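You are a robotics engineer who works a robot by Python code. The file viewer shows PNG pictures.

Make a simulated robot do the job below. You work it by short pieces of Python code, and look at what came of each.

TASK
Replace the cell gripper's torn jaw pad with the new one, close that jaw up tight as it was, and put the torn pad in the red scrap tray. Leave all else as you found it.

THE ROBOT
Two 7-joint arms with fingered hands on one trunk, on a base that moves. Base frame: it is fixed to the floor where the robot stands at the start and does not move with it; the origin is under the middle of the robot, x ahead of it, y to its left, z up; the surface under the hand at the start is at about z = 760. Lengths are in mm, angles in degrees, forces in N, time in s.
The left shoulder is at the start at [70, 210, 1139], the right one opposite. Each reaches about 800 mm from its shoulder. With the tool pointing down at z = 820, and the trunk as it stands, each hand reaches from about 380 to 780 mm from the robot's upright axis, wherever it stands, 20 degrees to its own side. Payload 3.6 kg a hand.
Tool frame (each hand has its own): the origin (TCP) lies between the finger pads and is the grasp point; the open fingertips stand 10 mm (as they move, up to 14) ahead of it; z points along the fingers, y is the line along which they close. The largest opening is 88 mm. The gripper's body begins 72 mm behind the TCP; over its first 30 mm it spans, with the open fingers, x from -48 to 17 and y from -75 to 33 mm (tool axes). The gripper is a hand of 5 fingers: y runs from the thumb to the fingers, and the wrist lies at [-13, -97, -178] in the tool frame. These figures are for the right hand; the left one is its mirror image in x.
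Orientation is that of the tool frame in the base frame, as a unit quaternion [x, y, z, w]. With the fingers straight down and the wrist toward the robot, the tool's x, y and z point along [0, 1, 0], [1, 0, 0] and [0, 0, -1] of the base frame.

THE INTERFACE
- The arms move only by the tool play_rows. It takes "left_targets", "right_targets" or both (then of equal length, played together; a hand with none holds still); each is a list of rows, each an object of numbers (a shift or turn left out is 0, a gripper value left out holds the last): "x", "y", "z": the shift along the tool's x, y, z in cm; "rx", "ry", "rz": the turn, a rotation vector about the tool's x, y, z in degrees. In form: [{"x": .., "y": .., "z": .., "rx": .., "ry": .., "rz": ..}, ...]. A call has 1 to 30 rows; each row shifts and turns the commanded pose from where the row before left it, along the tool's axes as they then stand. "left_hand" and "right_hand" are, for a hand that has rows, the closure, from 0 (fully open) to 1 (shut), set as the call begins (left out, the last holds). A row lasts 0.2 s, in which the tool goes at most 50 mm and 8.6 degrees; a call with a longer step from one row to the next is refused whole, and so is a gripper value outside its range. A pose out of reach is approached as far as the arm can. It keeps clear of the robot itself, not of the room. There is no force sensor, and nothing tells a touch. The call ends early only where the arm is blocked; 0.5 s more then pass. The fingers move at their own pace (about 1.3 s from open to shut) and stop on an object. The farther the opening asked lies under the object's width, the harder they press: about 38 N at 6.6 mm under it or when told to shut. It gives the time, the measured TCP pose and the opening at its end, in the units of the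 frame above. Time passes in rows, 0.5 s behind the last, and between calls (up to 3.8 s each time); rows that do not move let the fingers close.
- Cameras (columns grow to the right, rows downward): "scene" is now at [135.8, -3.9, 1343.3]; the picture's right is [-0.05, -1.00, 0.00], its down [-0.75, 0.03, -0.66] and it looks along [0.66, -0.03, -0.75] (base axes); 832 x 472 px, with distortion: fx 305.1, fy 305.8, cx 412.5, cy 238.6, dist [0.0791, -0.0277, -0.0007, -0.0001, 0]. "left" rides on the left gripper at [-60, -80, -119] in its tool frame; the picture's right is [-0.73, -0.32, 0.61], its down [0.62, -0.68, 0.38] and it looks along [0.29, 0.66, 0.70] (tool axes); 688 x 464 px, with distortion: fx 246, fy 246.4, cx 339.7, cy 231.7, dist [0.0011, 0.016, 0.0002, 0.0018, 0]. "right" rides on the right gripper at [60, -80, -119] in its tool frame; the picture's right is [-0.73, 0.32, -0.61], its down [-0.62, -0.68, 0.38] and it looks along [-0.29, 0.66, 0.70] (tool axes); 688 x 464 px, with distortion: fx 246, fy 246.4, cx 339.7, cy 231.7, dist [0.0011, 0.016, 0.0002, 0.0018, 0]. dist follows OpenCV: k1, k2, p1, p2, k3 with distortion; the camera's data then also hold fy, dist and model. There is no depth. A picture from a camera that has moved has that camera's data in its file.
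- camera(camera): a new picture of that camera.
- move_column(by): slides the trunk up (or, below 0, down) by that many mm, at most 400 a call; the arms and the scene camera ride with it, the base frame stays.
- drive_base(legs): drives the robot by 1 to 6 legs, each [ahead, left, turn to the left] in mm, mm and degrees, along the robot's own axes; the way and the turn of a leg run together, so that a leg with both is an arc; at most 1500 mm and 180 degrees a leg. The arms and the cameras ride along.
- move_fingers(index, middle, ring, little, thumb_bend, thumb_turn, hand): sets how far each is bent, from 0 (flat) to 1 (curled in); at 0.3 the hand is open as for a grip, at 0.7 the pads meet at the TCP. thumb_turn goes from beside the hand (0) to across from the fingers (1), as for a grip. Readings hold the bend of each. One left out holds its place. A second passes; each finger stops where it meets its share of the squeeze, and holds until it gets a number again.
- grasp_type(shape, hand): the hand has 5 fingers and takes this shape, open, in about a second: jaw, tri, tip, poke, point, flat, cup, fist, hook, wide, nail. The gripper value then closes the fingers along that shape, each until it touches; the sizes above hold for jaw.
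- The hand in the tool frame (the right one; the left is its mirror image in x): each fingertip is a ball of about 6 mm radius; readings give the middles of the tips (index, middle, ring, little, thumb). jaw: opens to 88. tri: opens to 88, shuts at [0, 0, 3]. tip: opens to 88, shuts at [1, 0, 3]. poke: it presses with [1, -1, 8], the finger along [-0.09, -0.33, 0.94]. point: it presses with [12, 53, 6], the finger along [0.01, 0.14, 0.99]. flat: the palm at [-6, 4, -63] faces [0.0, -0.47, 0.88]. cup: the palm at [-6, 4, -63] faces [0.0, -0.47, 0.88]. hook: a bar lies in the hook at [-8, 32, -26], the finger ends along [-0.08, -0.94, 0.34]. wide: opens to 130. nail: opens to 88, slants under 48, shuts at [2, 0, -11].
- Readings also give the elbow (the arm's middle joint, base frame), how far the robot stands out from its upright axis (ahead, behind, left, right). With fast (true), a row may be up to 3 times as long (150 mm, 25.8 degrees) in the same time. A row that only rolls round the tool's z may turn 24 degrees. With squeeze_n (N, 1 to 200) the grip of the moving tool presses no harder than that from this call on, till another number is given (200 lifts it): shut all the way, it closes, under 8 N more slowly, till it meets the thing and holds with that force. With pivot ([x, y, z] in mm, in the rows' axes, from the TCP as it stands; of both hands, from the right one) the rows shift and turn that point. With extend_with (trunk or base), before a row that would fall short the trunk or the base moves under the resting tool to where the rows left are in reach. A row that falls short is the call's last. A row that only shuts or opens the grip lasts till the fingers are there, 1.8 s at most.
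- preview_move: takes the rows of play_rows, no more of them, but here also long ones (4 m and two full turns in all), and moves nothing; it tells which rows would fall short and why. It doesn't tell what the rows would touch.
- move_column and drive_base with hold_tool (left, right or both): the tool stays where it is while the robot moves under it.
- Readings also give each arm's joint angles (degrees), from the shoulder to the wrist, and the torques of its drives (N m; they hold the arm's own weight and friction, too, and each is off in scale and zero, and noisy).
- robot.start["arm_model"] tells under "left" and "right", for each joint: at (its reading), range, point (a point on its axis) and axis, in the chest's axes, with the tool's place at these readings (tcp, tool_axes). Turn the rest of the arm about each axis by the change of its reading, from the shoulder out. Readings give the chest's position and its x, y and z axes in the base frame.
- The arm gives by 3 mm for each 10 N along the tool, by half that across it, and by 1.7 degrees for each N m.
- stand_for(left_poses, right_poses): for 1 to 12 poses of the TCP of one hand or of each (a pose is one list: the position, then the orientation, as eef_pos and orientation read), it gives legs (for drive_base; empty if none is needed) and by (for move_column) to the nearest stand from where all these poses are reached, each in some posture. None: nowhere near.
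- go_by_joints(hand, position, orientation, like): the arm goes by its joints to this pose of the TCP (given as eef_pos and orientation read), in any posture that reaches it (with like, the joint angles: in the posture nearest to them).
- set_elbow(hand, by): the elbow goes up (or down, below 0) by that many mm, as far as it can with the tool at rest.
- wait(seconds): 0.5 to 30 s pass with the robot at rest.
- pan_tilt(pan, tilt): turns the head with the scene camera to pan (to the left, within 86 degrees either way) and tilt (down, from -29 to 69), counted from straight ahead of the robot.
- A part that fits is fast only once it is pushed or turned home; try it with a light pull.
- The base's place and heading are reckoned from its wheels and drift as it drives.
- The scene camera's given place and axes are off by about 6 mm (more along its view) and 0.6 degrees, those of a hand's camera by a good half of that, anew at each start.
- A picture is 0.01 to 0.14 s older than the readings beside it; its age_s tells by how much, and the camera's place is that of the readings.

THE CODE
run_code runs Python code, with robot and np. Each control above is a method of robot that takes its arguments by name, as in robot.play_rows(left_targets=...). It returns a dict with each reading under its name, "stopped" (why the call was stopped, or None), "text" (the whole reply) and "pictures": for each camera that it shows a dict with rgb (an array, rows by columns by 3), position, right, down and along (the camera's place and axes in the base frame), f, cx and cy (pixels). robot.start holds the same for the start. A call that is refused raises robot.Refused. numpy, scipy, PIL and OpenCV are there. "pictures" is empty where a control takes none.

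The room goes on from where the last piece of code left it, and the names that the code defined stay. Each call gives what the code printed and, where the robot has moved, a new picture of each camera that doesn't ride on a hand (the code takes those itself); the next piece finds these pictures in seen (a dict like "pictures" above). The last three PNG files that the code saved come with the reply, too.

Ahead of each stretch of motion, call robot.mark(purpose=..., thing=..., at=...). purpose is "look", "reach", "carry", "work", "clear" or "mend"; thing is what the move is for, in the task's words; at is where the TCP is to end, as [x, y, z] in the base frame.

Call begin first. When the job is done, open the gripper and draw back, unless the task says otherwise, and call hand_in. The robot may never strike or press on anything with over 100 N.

Request:
begin()

```text
The code runs in /workdir/runs/start0.
clock: 0.0
left_eef_pos: [530.0, 207.6, 1134.5]
left_orientation: [0.707, 0.707, 0.0, -0.001]
left_grip_width: 87.6
left_shape: jaw
left_bend: [0.3, 0.3, 0.3, 0.3, 0.3, 0.97]
left_fingertips: [[-4.8, 49.6, 2.6], [9.6, 50.1, 3.0], [23.1, 49.4, 0.0], [35.6, 48.4, -15.6], [-0.1, -50.1, 0.5]]
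left_joint angles: [120.2, 53.5, -95.3, 107.9, 82.6, -80.9, 55.1]
left_joint torques: [11.37, -2.9, 6.33, -2.17, -0.33, 0.26, -0.01]
left_elbow: [248.1, 438.1, 1237.3]
right_eef_pos: [515.0, -239.0, 1093.7]
right_orientation: [0.707, 0.707, -0.001, 0.0]
right_grip_width: 87.5
right_shape: jaw
right_bend: [0.3, 0.3, 0.3, 0.3, 0.3, 0.97]
right_fingertips: [[5.2, 48.3, 2.4], [-8.9, 50.2, 2.9], [-23.0, 50.6, -0.2], [-36.1, 48.1, -16.4], [-0.1, -50.3, 0.7]]
right_joint angles: [109.8, 61.7, -88.6, 114.6, -103.3, 80.9, -126.2]
right_joint torques: [9.39, -2.65, 5.79, -0.25, -0.45, -0.27, 0.17]
right_elbow: [229.4, -468.4, 1197.5]
trunk travel left (down, up): [-675.0, 265.0]
robot x, y, heading: [-0.9, -1.5, -0.2]
stands out: [593.0, 267.0, 507.0, 533.0]
chest position: [1.8, 0.2, 1139.3]
chest axes: [[1.0, 0.0, -0.0027], [0.0, 1.0, 0.0001], [0.0027, -0.0001, 1.0]]
head pan, tilt: [-2.6, 48.5]
at 0 s; pictures: scene
```

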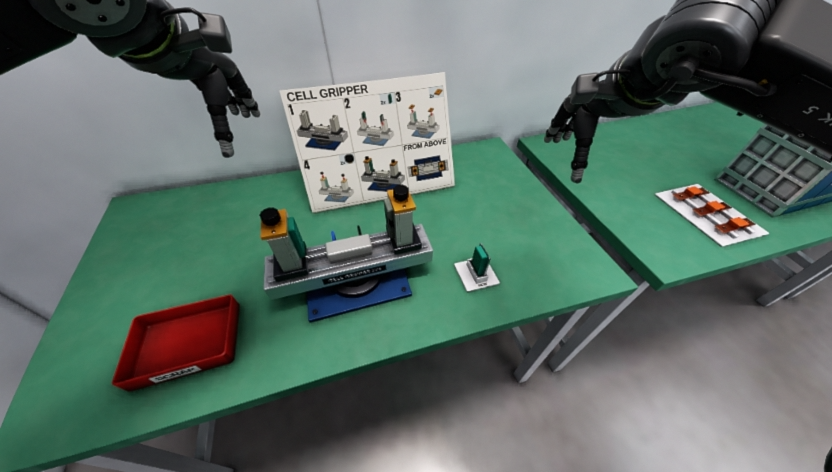

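```python
import numpy as np, cv2
from PIL import Image
print(robot.start.keys())
print(robot.start['arm_model'])
P=robot.start['pictures']['scene']
print({k:v for k,v in P.items() if k!='rgb'})
def save(img,name,box=None,s=1):
    im=Image.fromarray(img)
    if box: im=im.crop(box)
    im=im.resize((int(im.width*s),int(im.height*s)),Image.LANCZOS)
    im.save(name)
save(P['rgb'],'a.png',(250,60,520,330),4)
L=robot.camera(camera='left')['pictures']['left']; R=robot.camera(camera='right')['pictures']['right']
save(L['rgb'],'l.png',None,2); save(R['rgb'],'r.png',None,2)
```

```text
dict_keys(['stopped', 'text', 'clock', 'left_eef_pos', 'left_orientation', 'left_grip_width', 'left_shape', 'left_bend', 'left_fingertips', 'left_joint angles', 'left_joint torques', 'left_elbow', 'right_eef_pos', 'right_orientation', 'right_grip_width', 'right_shape', 'right_bend', 'right_fingertips', 'right_joint angles', 'right_joint torques', 'right_elbow', 'trunk travel left (down, up)', 'robot x, y, heading', 'stands out', 'chest position', 'chest axes', 'head pan, tilt', 'pictures', 'arm_model'])
{'left': {'at': [120.15, 53.53, -95.31, 107.89, 82.65, -80.94, 55.13], 'range': [[-66.0, 170.0], [-23.0, 147.0], [-147.0, 147.0], [2.0, 144.0], [-164.0, 164.0], [-81.0, 81.0], [-172.0, 172.0]], 'point': [[67.0, 142.5, 0.3], [67.0, 210.4, 0.3], [114.2, 284.5, 27.9], [245.9, 439.9, 101.7], [317.5, 381.4, 133.1], [425.3, 221.0, 175.9], [458.6, 221.0, 132.2]], 'axis': [[0.0, -1.0, 0.0001], [-0.5046, 0.0001, 0.8634], [-0.5132, -0.8042, -0.2998], [0.4381, 0.0549, -0.8972], [-0.5447, 0.8102, -0.2164], [-0.6531, -0.5718, -0.4965], [-0.6052, 0.0001, 0.796]], 'slides': [False, False, False, False, False, False, False], 'tcp': [523.0, 208.3, -1.5], 'tool_axes': [[0.0, 1.0, -0.0001], [1.0, 0.0, 0.0043], [0.0043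, -0.0001, -1.0]]}, 'right': {'at': [109.82, 61.71, -88.57, 114.62, -103.28, 80.92, -126.17], 'range': [[-66.0, 170.0], [-23.0, 147.0], [-147.0, 147.0], [2.0, 144.0], [-164.0, 164.0], [-81.0, 81.0], [-172.0, 172.0]], 'point': [[67.0, -142.2, 0.3], [67.0, -210.1, 0.4], [108.0, -291.2, 15.3], [227.4, -466.5, 59.5], [301.2, -409.7, 88.9], [411.9, -251.8, 133.9], [445.2, -251.8, 90.1]], 'axis': [[0.0, -1.0, 0.0001], [0.3416, -0.0001, -0.9398], [0.4454, -0.8806, 0.162], [-0.3622, -0.0117, 0.932], [0.5588, 0.7976, 0.2272], [-0.6429, 0.5897, -0.4888], [0.6054, 0.0003, -0.7959]], 'slides': [False, False, False, False, False, False, False], 'tcp': [509.6, -239.1, -43.5], 'tool_axes': [[-0.0006, 1.0, -0.0001], [1.0, 0.0006, 0.0045], [0.0045, -0.0001, -1.0]]}}
{'position': array([ 135.8,   -3.9, 1343.3]), 'right': array([-0.0453, -0.999 ,  0.    ]), 'down': array([-0.7498,  0.034 , -0.6608]), 'along': array([ 0.6601, -0.03  , -0.7506]), 'f': 305.1, 'cx': 412.5, 'cy': 238.6, 'fy': 305.8, 'dist': array([ 0.0791, -0.0277, -0.0007, -0.0001,  0.    ]), 'model': 'radial', 'age_s': 0.033}
at 0 s; pictures: a.png, l.png, r.png
```

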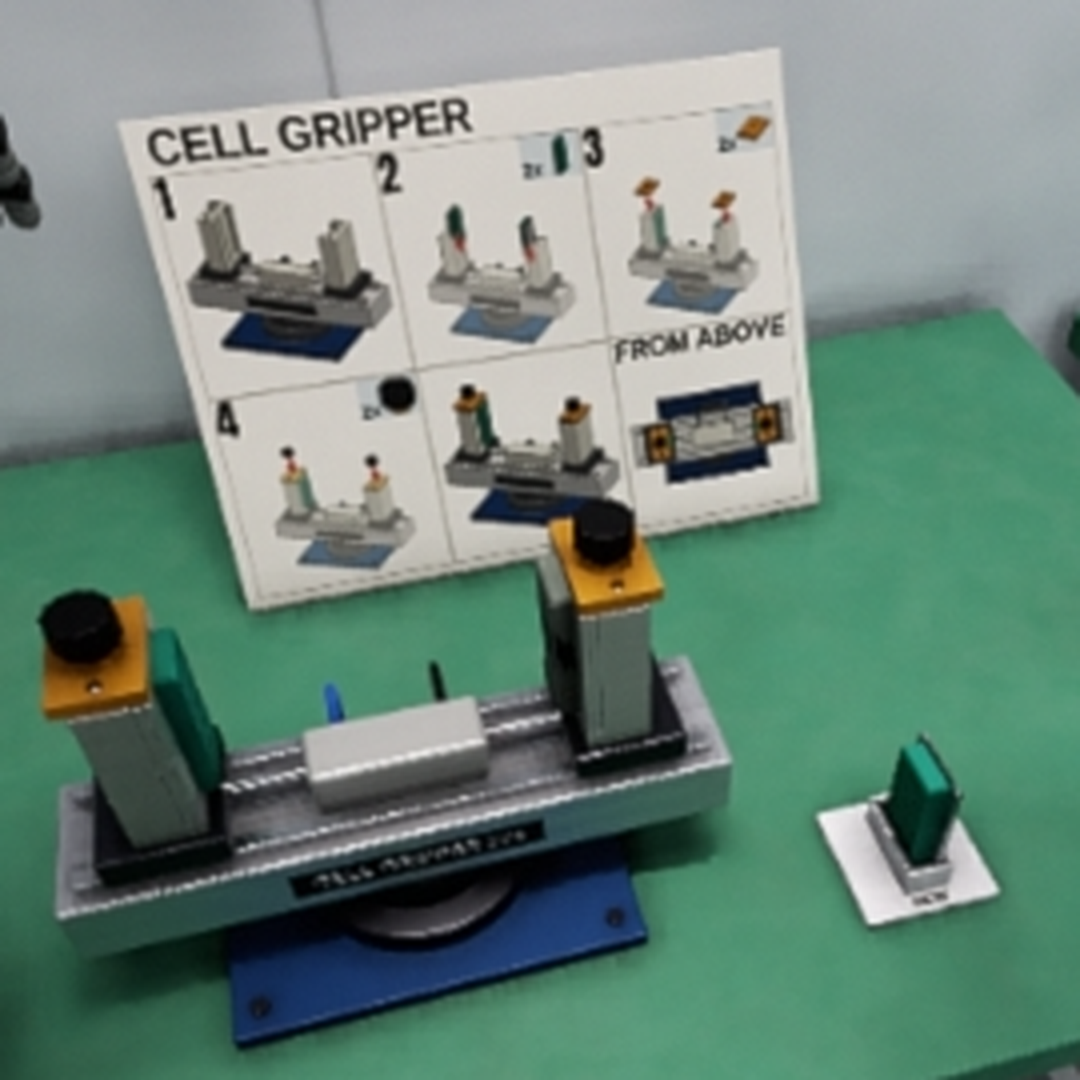

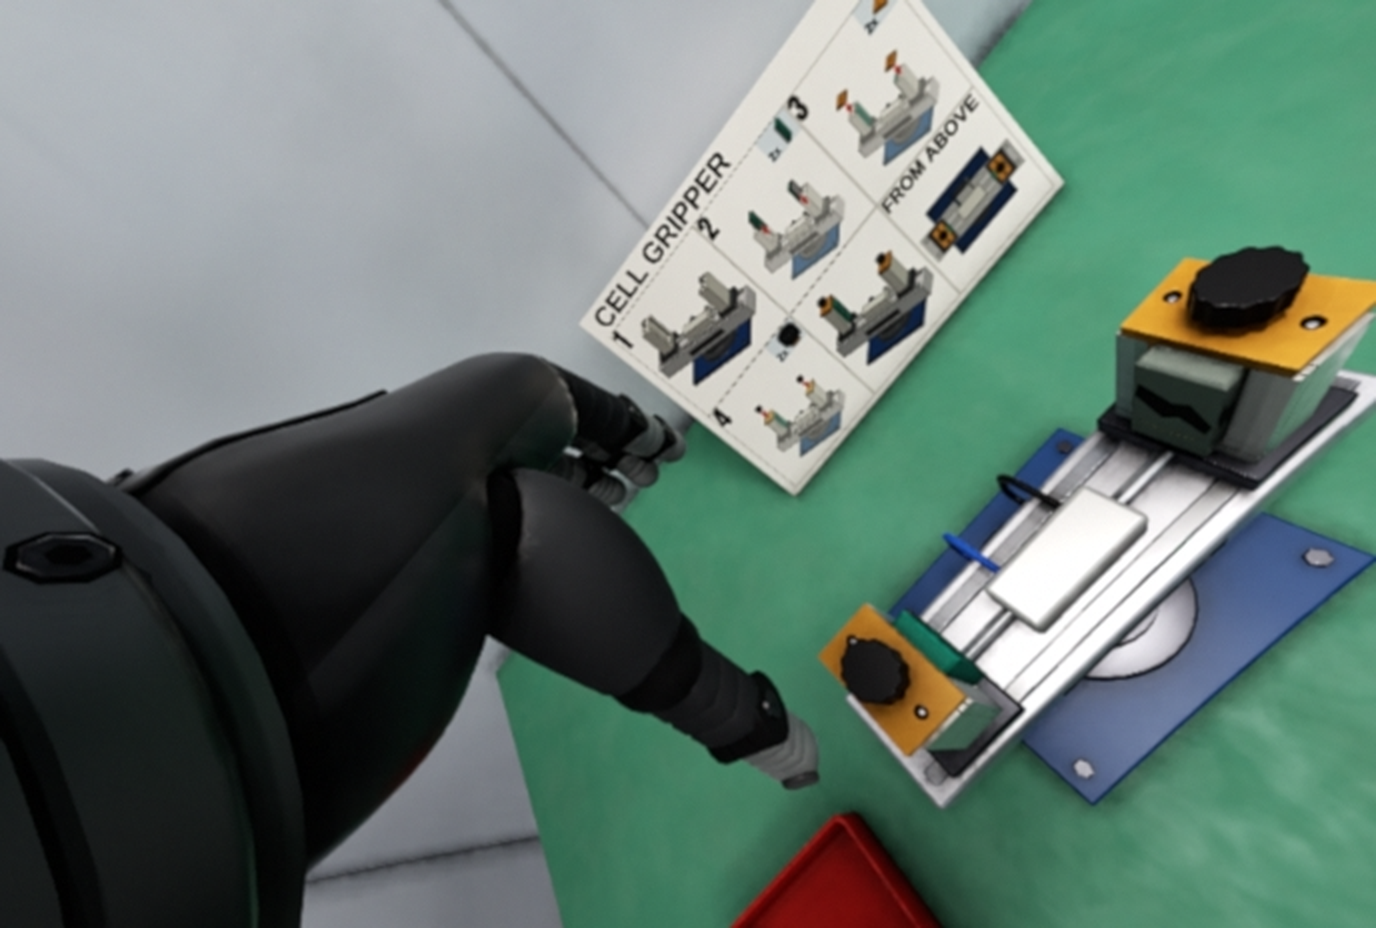

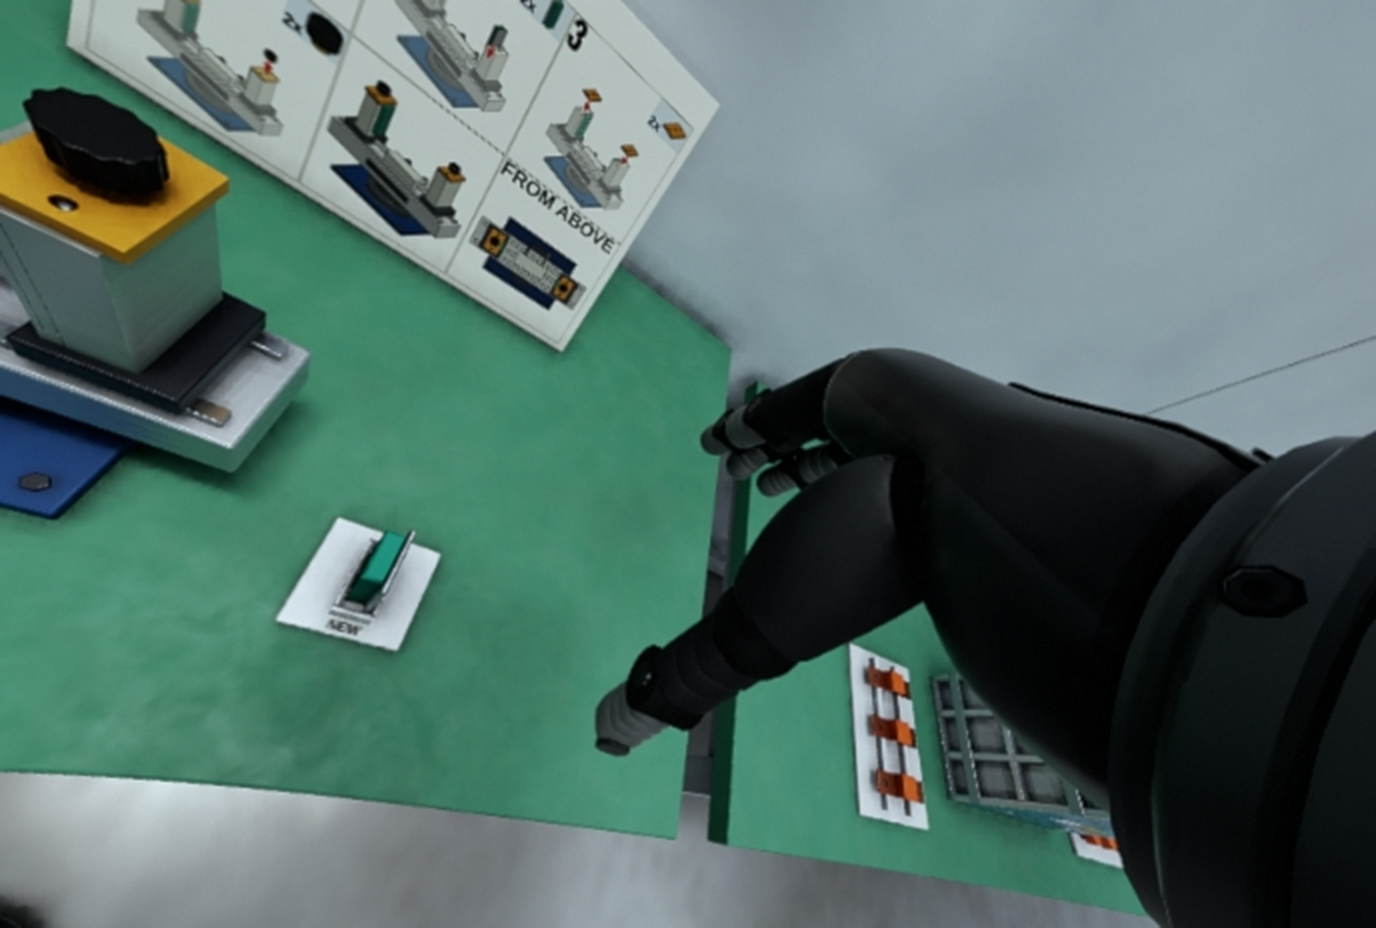

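```python
def cam(name,n=6):
    ps=[robot.camera(camera=name)['pictures'][name] for i in range(n)]
    p=dict(ps[-1]); p['rgb']=np.mean([q['rgb'].astype(float) for q in ps],0).round().astype(np.uint8)
    return p
S0=cam('scene');L0=cam('left');R0=cam('right')
def savez(p,name,box,s,grid=True,gamma=1.0):
    img=p['rgb'] if isinstance(p,dict) else p
    if gamma!=1: img=(255*(img/255.)**gamma).astype(np.uint8)
    im=Image.fromarray(img).crop(box)
    im=np.array(im.resize((int(im.width*s),int(im.height*s)),Image.BICUBIC))
    if grid:
        st=10 if s>=6 else 20 if s>=3 else 50
        for x in range((box[0]//st+1)*st,box[2],st):
            X=int((x+.5-box[0])*s); cv2.line(im,(X,0),(X,8),(255,255,0),1); cv2.putText(im,str(x),(X-12,20),0,.4,(255,255,0),1)
        for y in range((box[1]//st+1)*st,box[3],st):
            Y=int((y+.5-box[1])*s); cv2.line(im,(0,Y),(8,Y),(255,255,0),1); cv2.putText(im,str(y),(10,Y+4),0,.4,(255,255,0),1)
    Image.fromarray(im).save(name)
savez(L0,'a.png',(540,110,688,260),7,gamma=.7)
savez(R0,'b.png',(0,30,170,240),6,gamma=.7)
savez(R0,'c.png',(130,245,230,335),10,gamma=.8)
for p in (L0,R0): print({k:v for k,v in p.items() if k!='rgb'})
```

```text
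{'position': array([ 449.2,  148.6, 1255. ]), 'right': array([-0.3232, -0.7258, -0.6073]), 'down': array([-0.682 ,  0.6236, -0.3823]), 'along': array([ 0.6561,  0.2906, -0.6965]), 'f': 246.0, 'cx': 339.7, 'cy': 231.7, 'fy': 246.4, 'dist': array([0.0011, 0.016 , 0.0002, 0.0018, 0.    ]), 'model': 'radial', 'age_s': 0.026}
{'position': array([ 435.7, -179.3, 1211.7]), 'right': array([ 0.3245, -0.7257,  0.6066]), 'down': array([-0.6812, -0.6243, -0.3824]), 'along': array([ 0.6563, -0.2891, -0.6969]), 'f': 246.0, 'cx': 339.7, 'cy': 231.7, 'fy': 246.4, 'dist': array([0.0011, 0.016 , 0.0002, 0.0018, 0.    ]), 'model': 'radial', 'age_s': 0.027}
at 0 s; pictures: a.png, b.png, c.png
```

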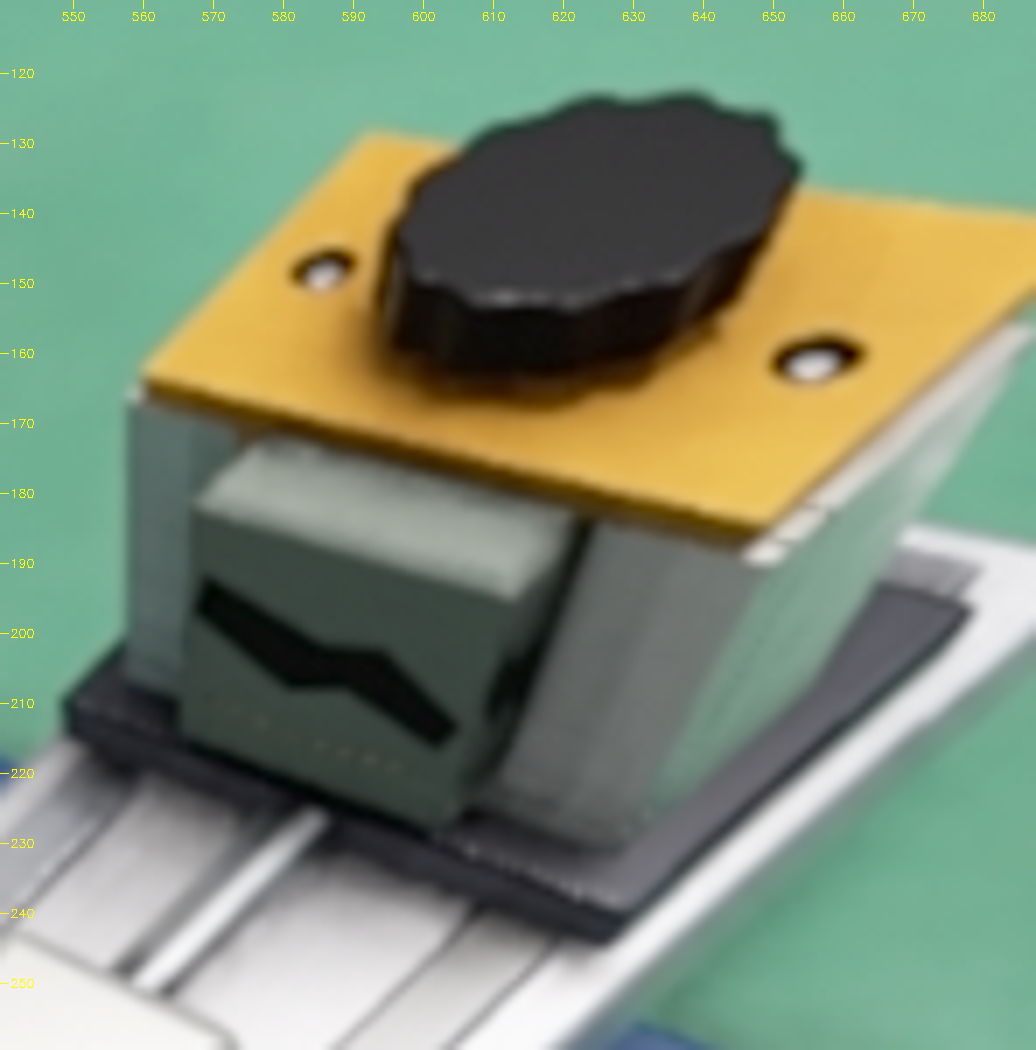

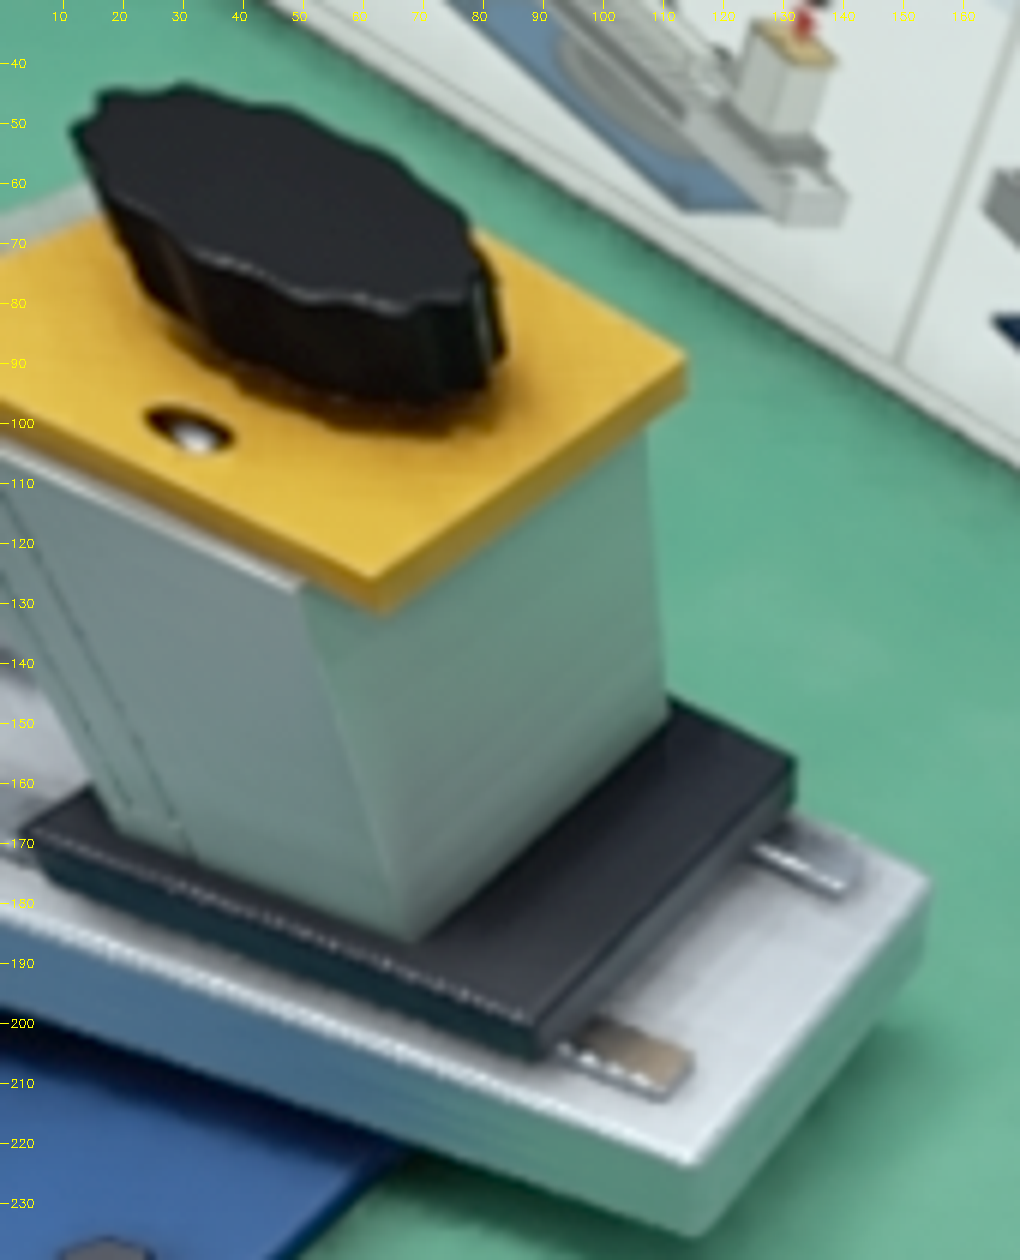

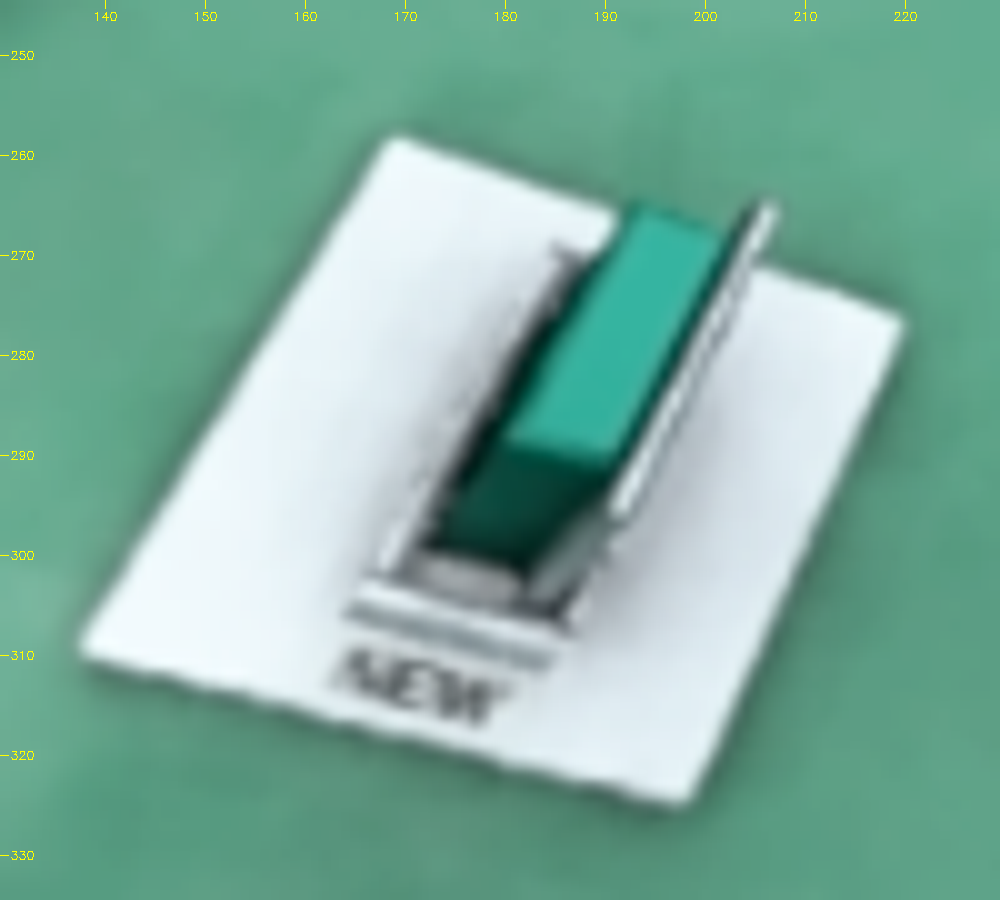

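```python
savez(S0,'a.png',(370,170,450,270),11,gamma=.7)
savez(S0,'b.png',(440,230,510,300),13,gamma=.8)
savez(R0,'c.png',(20,0,370,180),4,gamma=1)
```

```text
at 0 s; pictures: a.png, b.png, c.png
```

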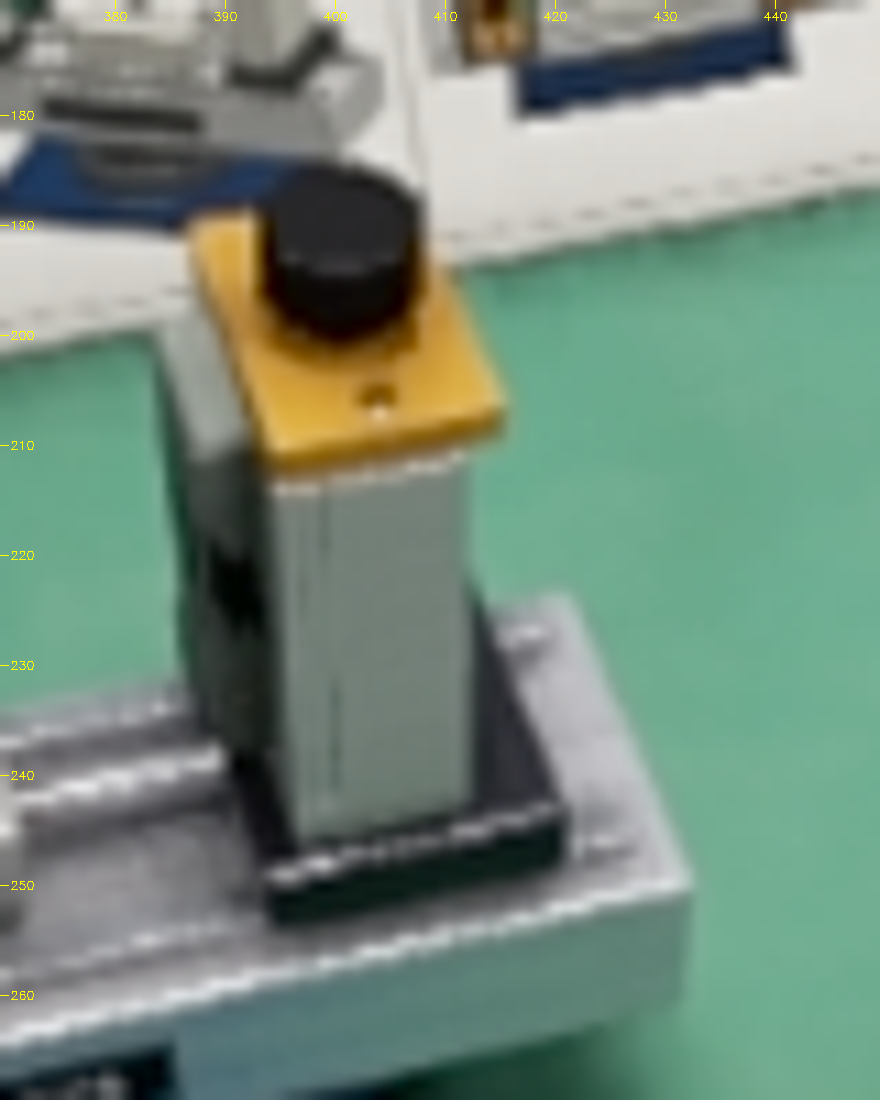

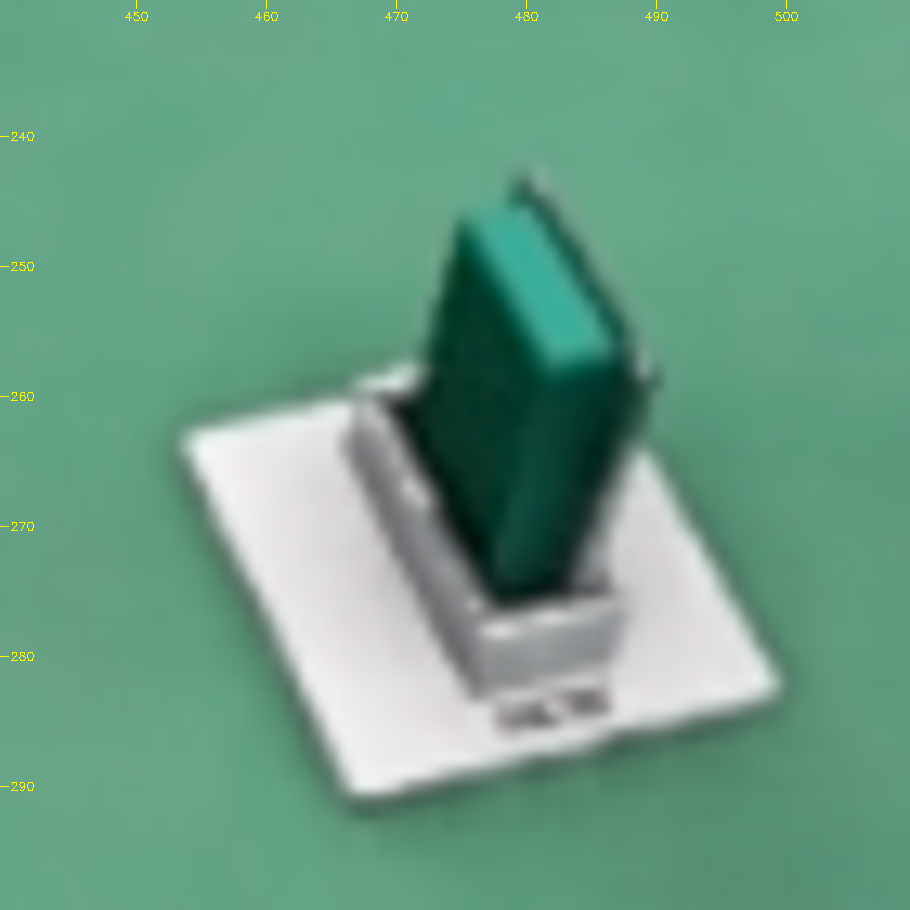

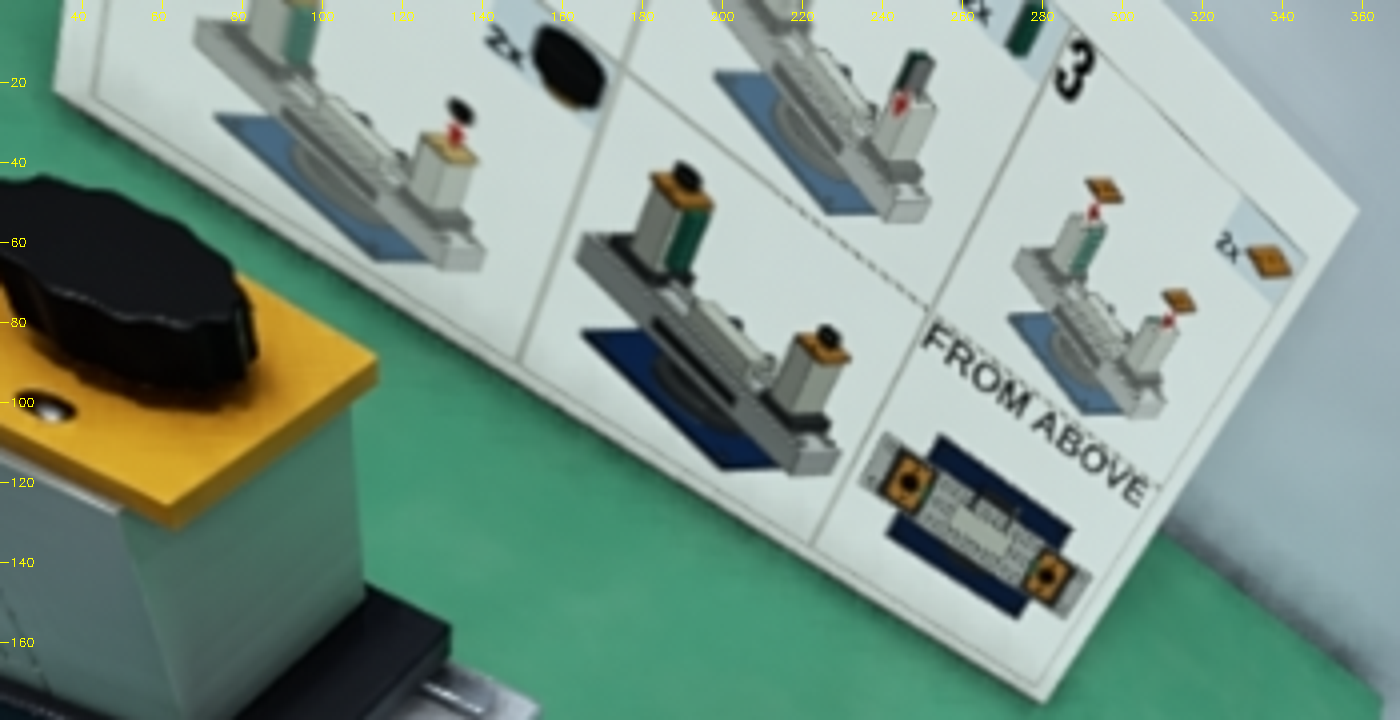

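```python
savez(S0,'a.png',(250,195,340,310),9,gamma=.7)
savez(L0,'b.png',(395,280,535,415),8,gamma=.8)
savez(L0,'c.png',(280,0,540,250),4,gamma=1)
```

```text
at 0 s; pictures: a.png, b.png, c.png
```

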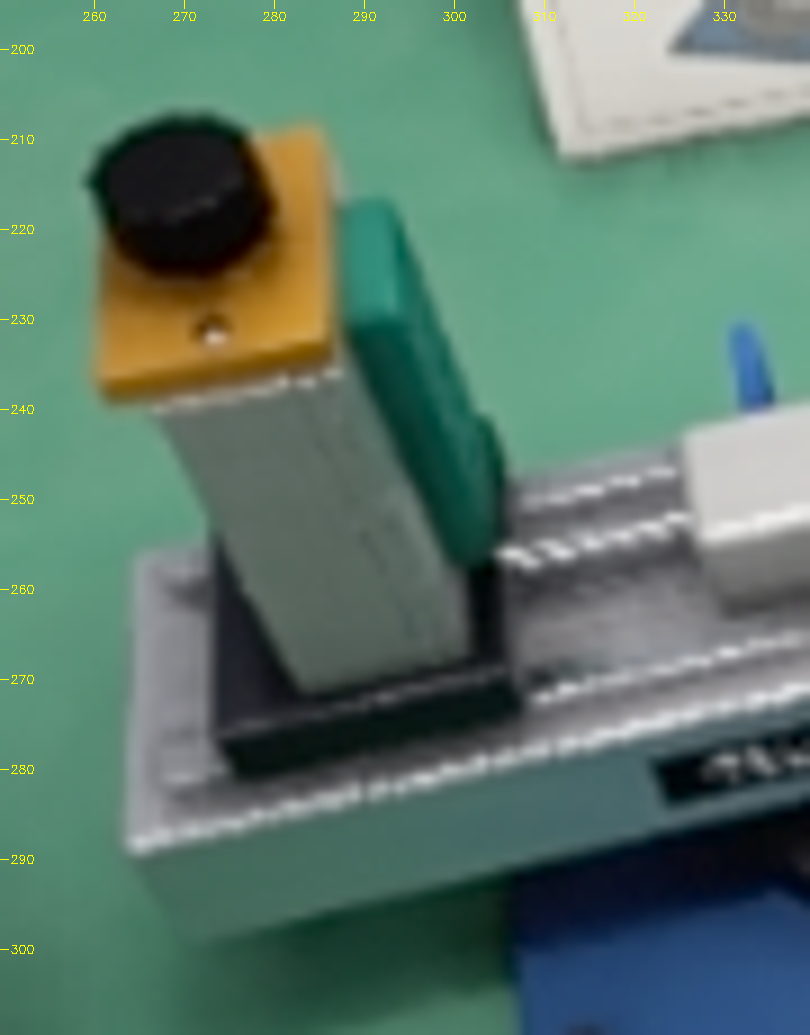

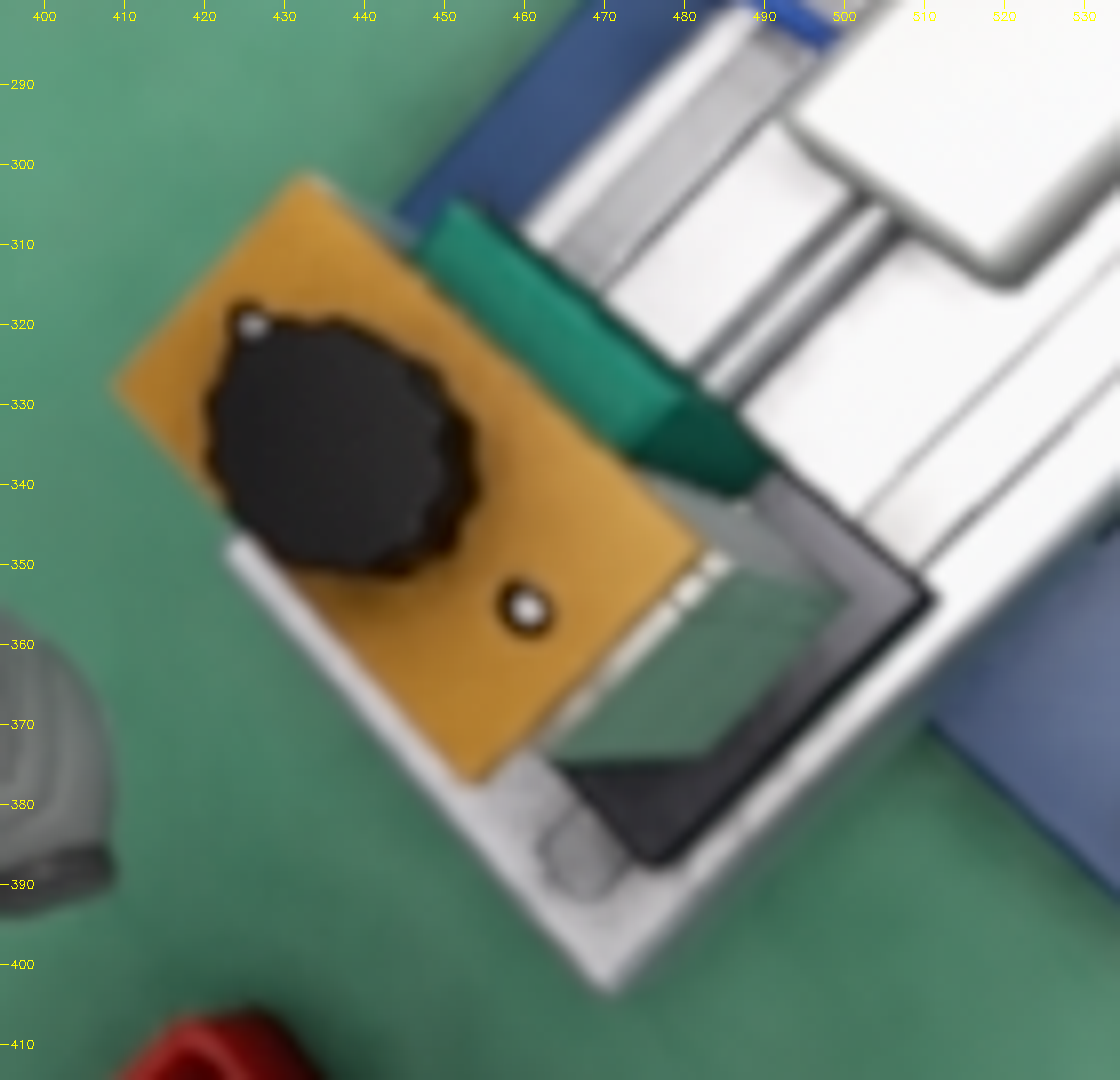

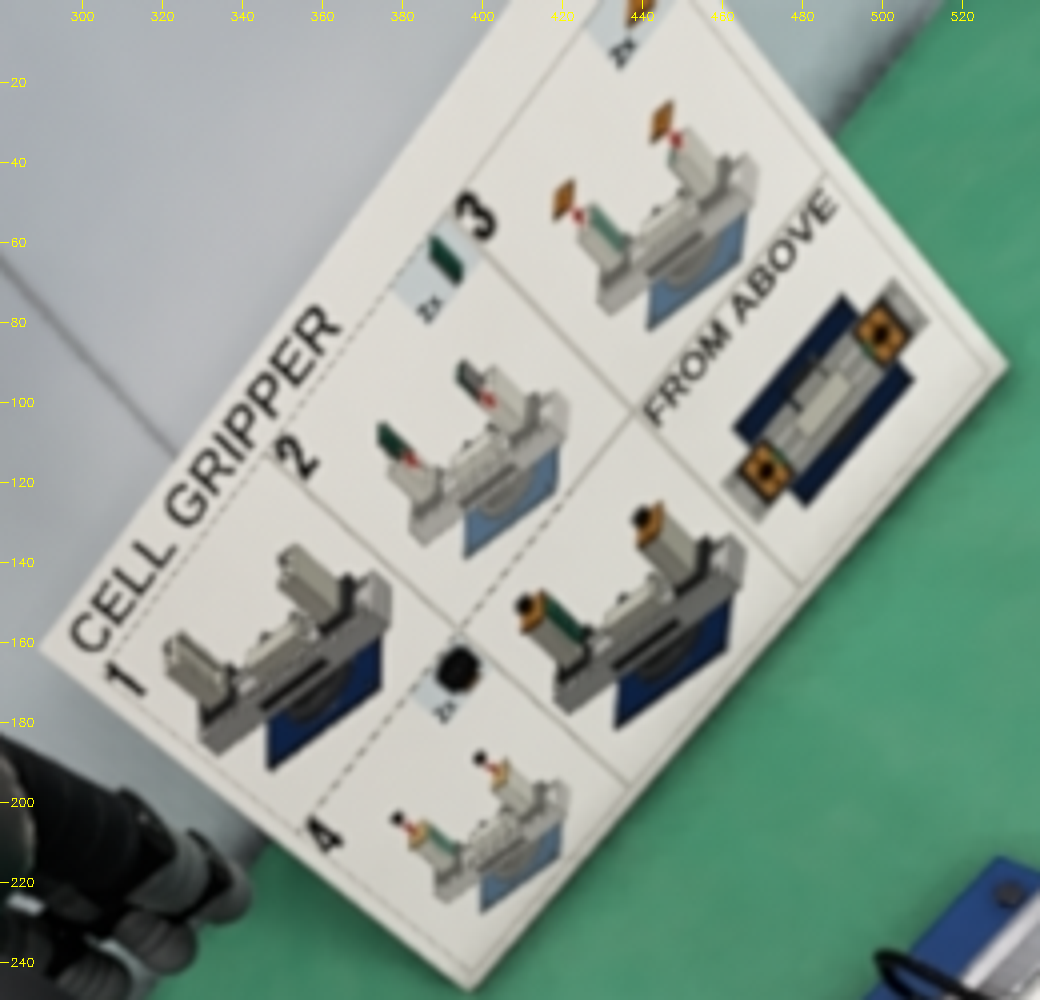

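```python
from scipy.spatial.transform import Rotation as Rot
from scipy.optimize import least_squares
def KD(p): return np.array([[p['f'],0,p['cx']],[0,p['fy'],p['cy']],[0,0,1]]),np.array(p['dist'],float)
def CR(p):
    M=np.array([p['right'],p['down'],p['along']],float); U,_,V=np.linalg.svd(M); return U@V
def ray(p,uv):
    K,D=KD(p); n=cv2.undistortPointsIter(np.array([[uv]],float),K,D,None,None,(3,100,1e-9))[0,0]
    d=CR(p).T@np.array([n[0],n[1],1]); return np.array(p['position'],float),d/np.linalg.norm(d)
def proj(p,X):
    K,D=KD(p); X=np.atleast_2d(np.array(X,float)); Xc=(X-p['position'])@CR(p).T
    return cv2.projectPoints(Xc,np.zeros(3),np.zeros(3),K,D)[0][:,0].squeeze()
def onz(p,uv,z):
    o,d=ray(p,uv); return o+d*(z-o[2])/d[2]
def tri(*obs):
    A=np.zeros((3,3));b=np.zeros(3);rs=[ray(p,uv) for p,uv in obs]
    for o,d in rs:
        M=np.eye(3)-np.outer(d,d);A+=M;b+=M@o
    X=np.linalg.solve(A,b)
    return X.round(1),[round(float(np.linalg.norm(np.cross(X-o,d))),1) for o,d in rs]
np.set_printoptions(suppress=True,precision=2,linewidth=150)
F={
'near hole':[(S0,(403.8,205.6)),(L0,(656.3,160.7)),(R0,(31,101))],
'cap near-right':[(S0,(415.4,206.3)),(R0,(61.5,125.5))],
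'cap near-left':[(S0,(393.8,210.8)),(L0,(648.5,185))],
'cap far-left':[(S0,(386.5,189.2)),(L0,(560,163))],
'cap far-right':[(R0,(114,89)),(L0,(592.5,128))],
'knob top':[(S0,(400.6,189.3)),(L0,(624.5,137.7)),(R0,(46,62))],
'pad top near-left':[(S0,(387,211.5)),(L0,(613,195))],
'pad top far-left':[(S0,(383.3,199)),(L0,(567.5,181))],
'carr near right':[(S0,(420.8,242.5)),(L0,(678.5,196.5)),(R0,(89,200))],
'carr near left':[(S0,(394,249.3)),(L0,(627.5,240)),(R0,(3,168))],
'jaw base near right':[(S0,(412.3,242.3)),(R0,(68,186.3))],
'jaw base near left':[(S0,(396.5,245.7)),(L0,(628,230.5)),(R0,(19,168))],
'jaw top near right':[(S0,(412,211.3)),(R0,(49,128.5))],
'beam nr':[(S0,(432.5,250)),(R0,(115.5,223.5))],
'beam fr':[(S0,(421,223.5)),(R0,(155,176))],
'beam nl':[(S0,(263.5,289)),(L0,(470.5,404))],
'Lhole':[(S0,(273,231)),(L0,(460,355.5))],
'Lcap nl':[(S0,(260.3,236.5)),(L0,(453.5,378))],
'card nl':[(S0,(466.5,291)),(R0,(137.3,309.7))],
'card nr':[(S0,(499.7,282.5)),(R0,(198.5,325))],
'card fl':[(S0,(453.5,263)),(R0,(168.5,258))],
'new top nl':[(S0,(482,257.7)),(R0,(180,288.7))],
'new top nr':[(S0,(487,256.7)),(R0,(190.5,291))],
'new top fl':[(S0,(475,246)),(R0,(192.5,264.5))],
'new top fr':[(S0,(479.5,245)),(R0,(201.7,268))],
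'new plate far':[(S0,(480.3,242.7)),(R0,(206.5,264.7))],
'new plate near':[(S0,(489.5,258.5)),(R0,(191.3,296))],
}
for k,o in F.items(): print(k,*tri(*o))
```

```text
near hole [544.9  -9.3 976.1] [5.9, 3.8, 6.9]
cap near-right [550.9 -25.7 965.9] [4.4, 4.4]
cap near-left [527.4   8.8 976.5] [3.2, 3.2]
cap far-left [585.3  22.6 976.8] [2.6, 2.6]
cap far-right [599.9 -18.1 980.9] [3.7, 3.7]
knob top [564.8  -4.4 998.1] [6.6, 3.3, 7.1]
pad top near-left [537.8  21.4 965.4] [3.3, 3.3]
pad top far-left [570.5  28.9 966.1] [2.8, 2.8]
carr near right [538.5 -42.1 878.7] [5.2, 4.8, 6.9]
carr near left [524.4  13.5 877.8] [4.7, 3.9, 6.6]
jaw base near right [546.8 -19.7 868.9] [3.7, 3.7]
jaw base near left [530.6   7.5 881.3] [5.2, 4.0, 6.1]
jaw top near right [547.3 -19.3 957. ] [4.3, 4.3]
beam nr [550.7 -63.5 835.8] [3.2, 3.2]
beam fr [631.3 -43.6 836.9] [4.2, 4.2]
beam nl [454.2 254.7 855.9] [0.3, 0.3]
Lhole [487.2 207.5 973.8] [0.5, 0.5]
Lcap nl [474.3 223.5 975.6] [0.9, 0.9]
card nl [ 497.8 -141.5  747.7] [0.6, 0.6]
card nr [ 519.1 -222.3  744.3] [0.4, 0.4]
card fl [ 577.  -121.6  749.3] [2.2, 2.2]
new top nl [ 528.6 -168.2  829. ] [1.4, 1.4]
new top nr [ 533.5 -180.2  825.5] [1.6, 1.6]
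new top fl [ 562.8 -159.3  827.9] [1.9, 1.9]
new top fr [ 567. -171.  825.] [1.3, 1.3]
new plate far [ 574.1 -173.5  825.1] [2.0, 2.0]
new plate near [ 529.2 -185.1  824.3] [1.4, 1.4]
at 0 s; pictures: none, as the robot has not moved
```

```python
def tiles(p,pts,name,r=12,s=10,cols=5,gamma=.8,marks=None):
    img=(255*(p['rgb']/255.)**gamma).astype(np.uint8); pad=60
    img=cv2.copyMakeBorder(img,pad,pad,pad,pad,cv2.BORDER_CONSTANT)
    T=[]
    for i,(u,v) in enumerate(pts):
        u0,v0=int(round(u)),int(round(v))
        t=img[v0-r+pad:v0+r+1+pad,u0-r+pad:u0+r+1+pad]
        t=cv2.resize(t,None,fx=s,fy=s,interpolation=cv2.INTER_CUBIC)
        c=(int((u-u0+r+.5)*s),int((v-v0+r+.5)*s))
        cv2.drawMarker(t,c,(255,0,255),cv2.MARKER_CROSS,12,1)
        cv2.putText(t,f"{i}:{u:.1f},{v:.1f}",(3,14),0,.5,(255,0,0),1); t[:,-1]=255;t[-1]=255
        T.append(t)
    while len(T)%cols: T.append(np.zeros_like(T[0]))
    Image.fromarray(np.vstack([np.hstack(T[i:i+cols]) for i in range(0,len(T),cols)])).save(name)
sp=[(279.5,90),(444.5,71.5),(454.3,185),(312,212),(309,321),(411.5,294),(314.5,311.5),(403.5,288.5),(499.5,137),(638,287),(655.5,194),(722,246.5),(769,233.5),(697,182.5),(111,197),(232,294),(226,150),(577,176),(658,286),(519,138)]
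tiles(S0,sp,'a.png')
lp=[(289.5,161.5),(531.5,91),(397,247),(547,401),(687,277),(541.5,383.5),(659,278.5),(248,337),(422,406),(399,384),(532,222),(530,214)]
tiles(L0,lp,'b.png')
rp=[(359,52),(281,175),(33,22),(26.5,258),(17,240.5),(365,174),(337.5,418.5),(424.5,321),(429,408),(463.5,414),(453,333),(307,365),(363,421),(378,190)]
tiles(R0,rp,'c.png')
```

```text
at 0 s; pictures: a.png, b.png, c.png
```

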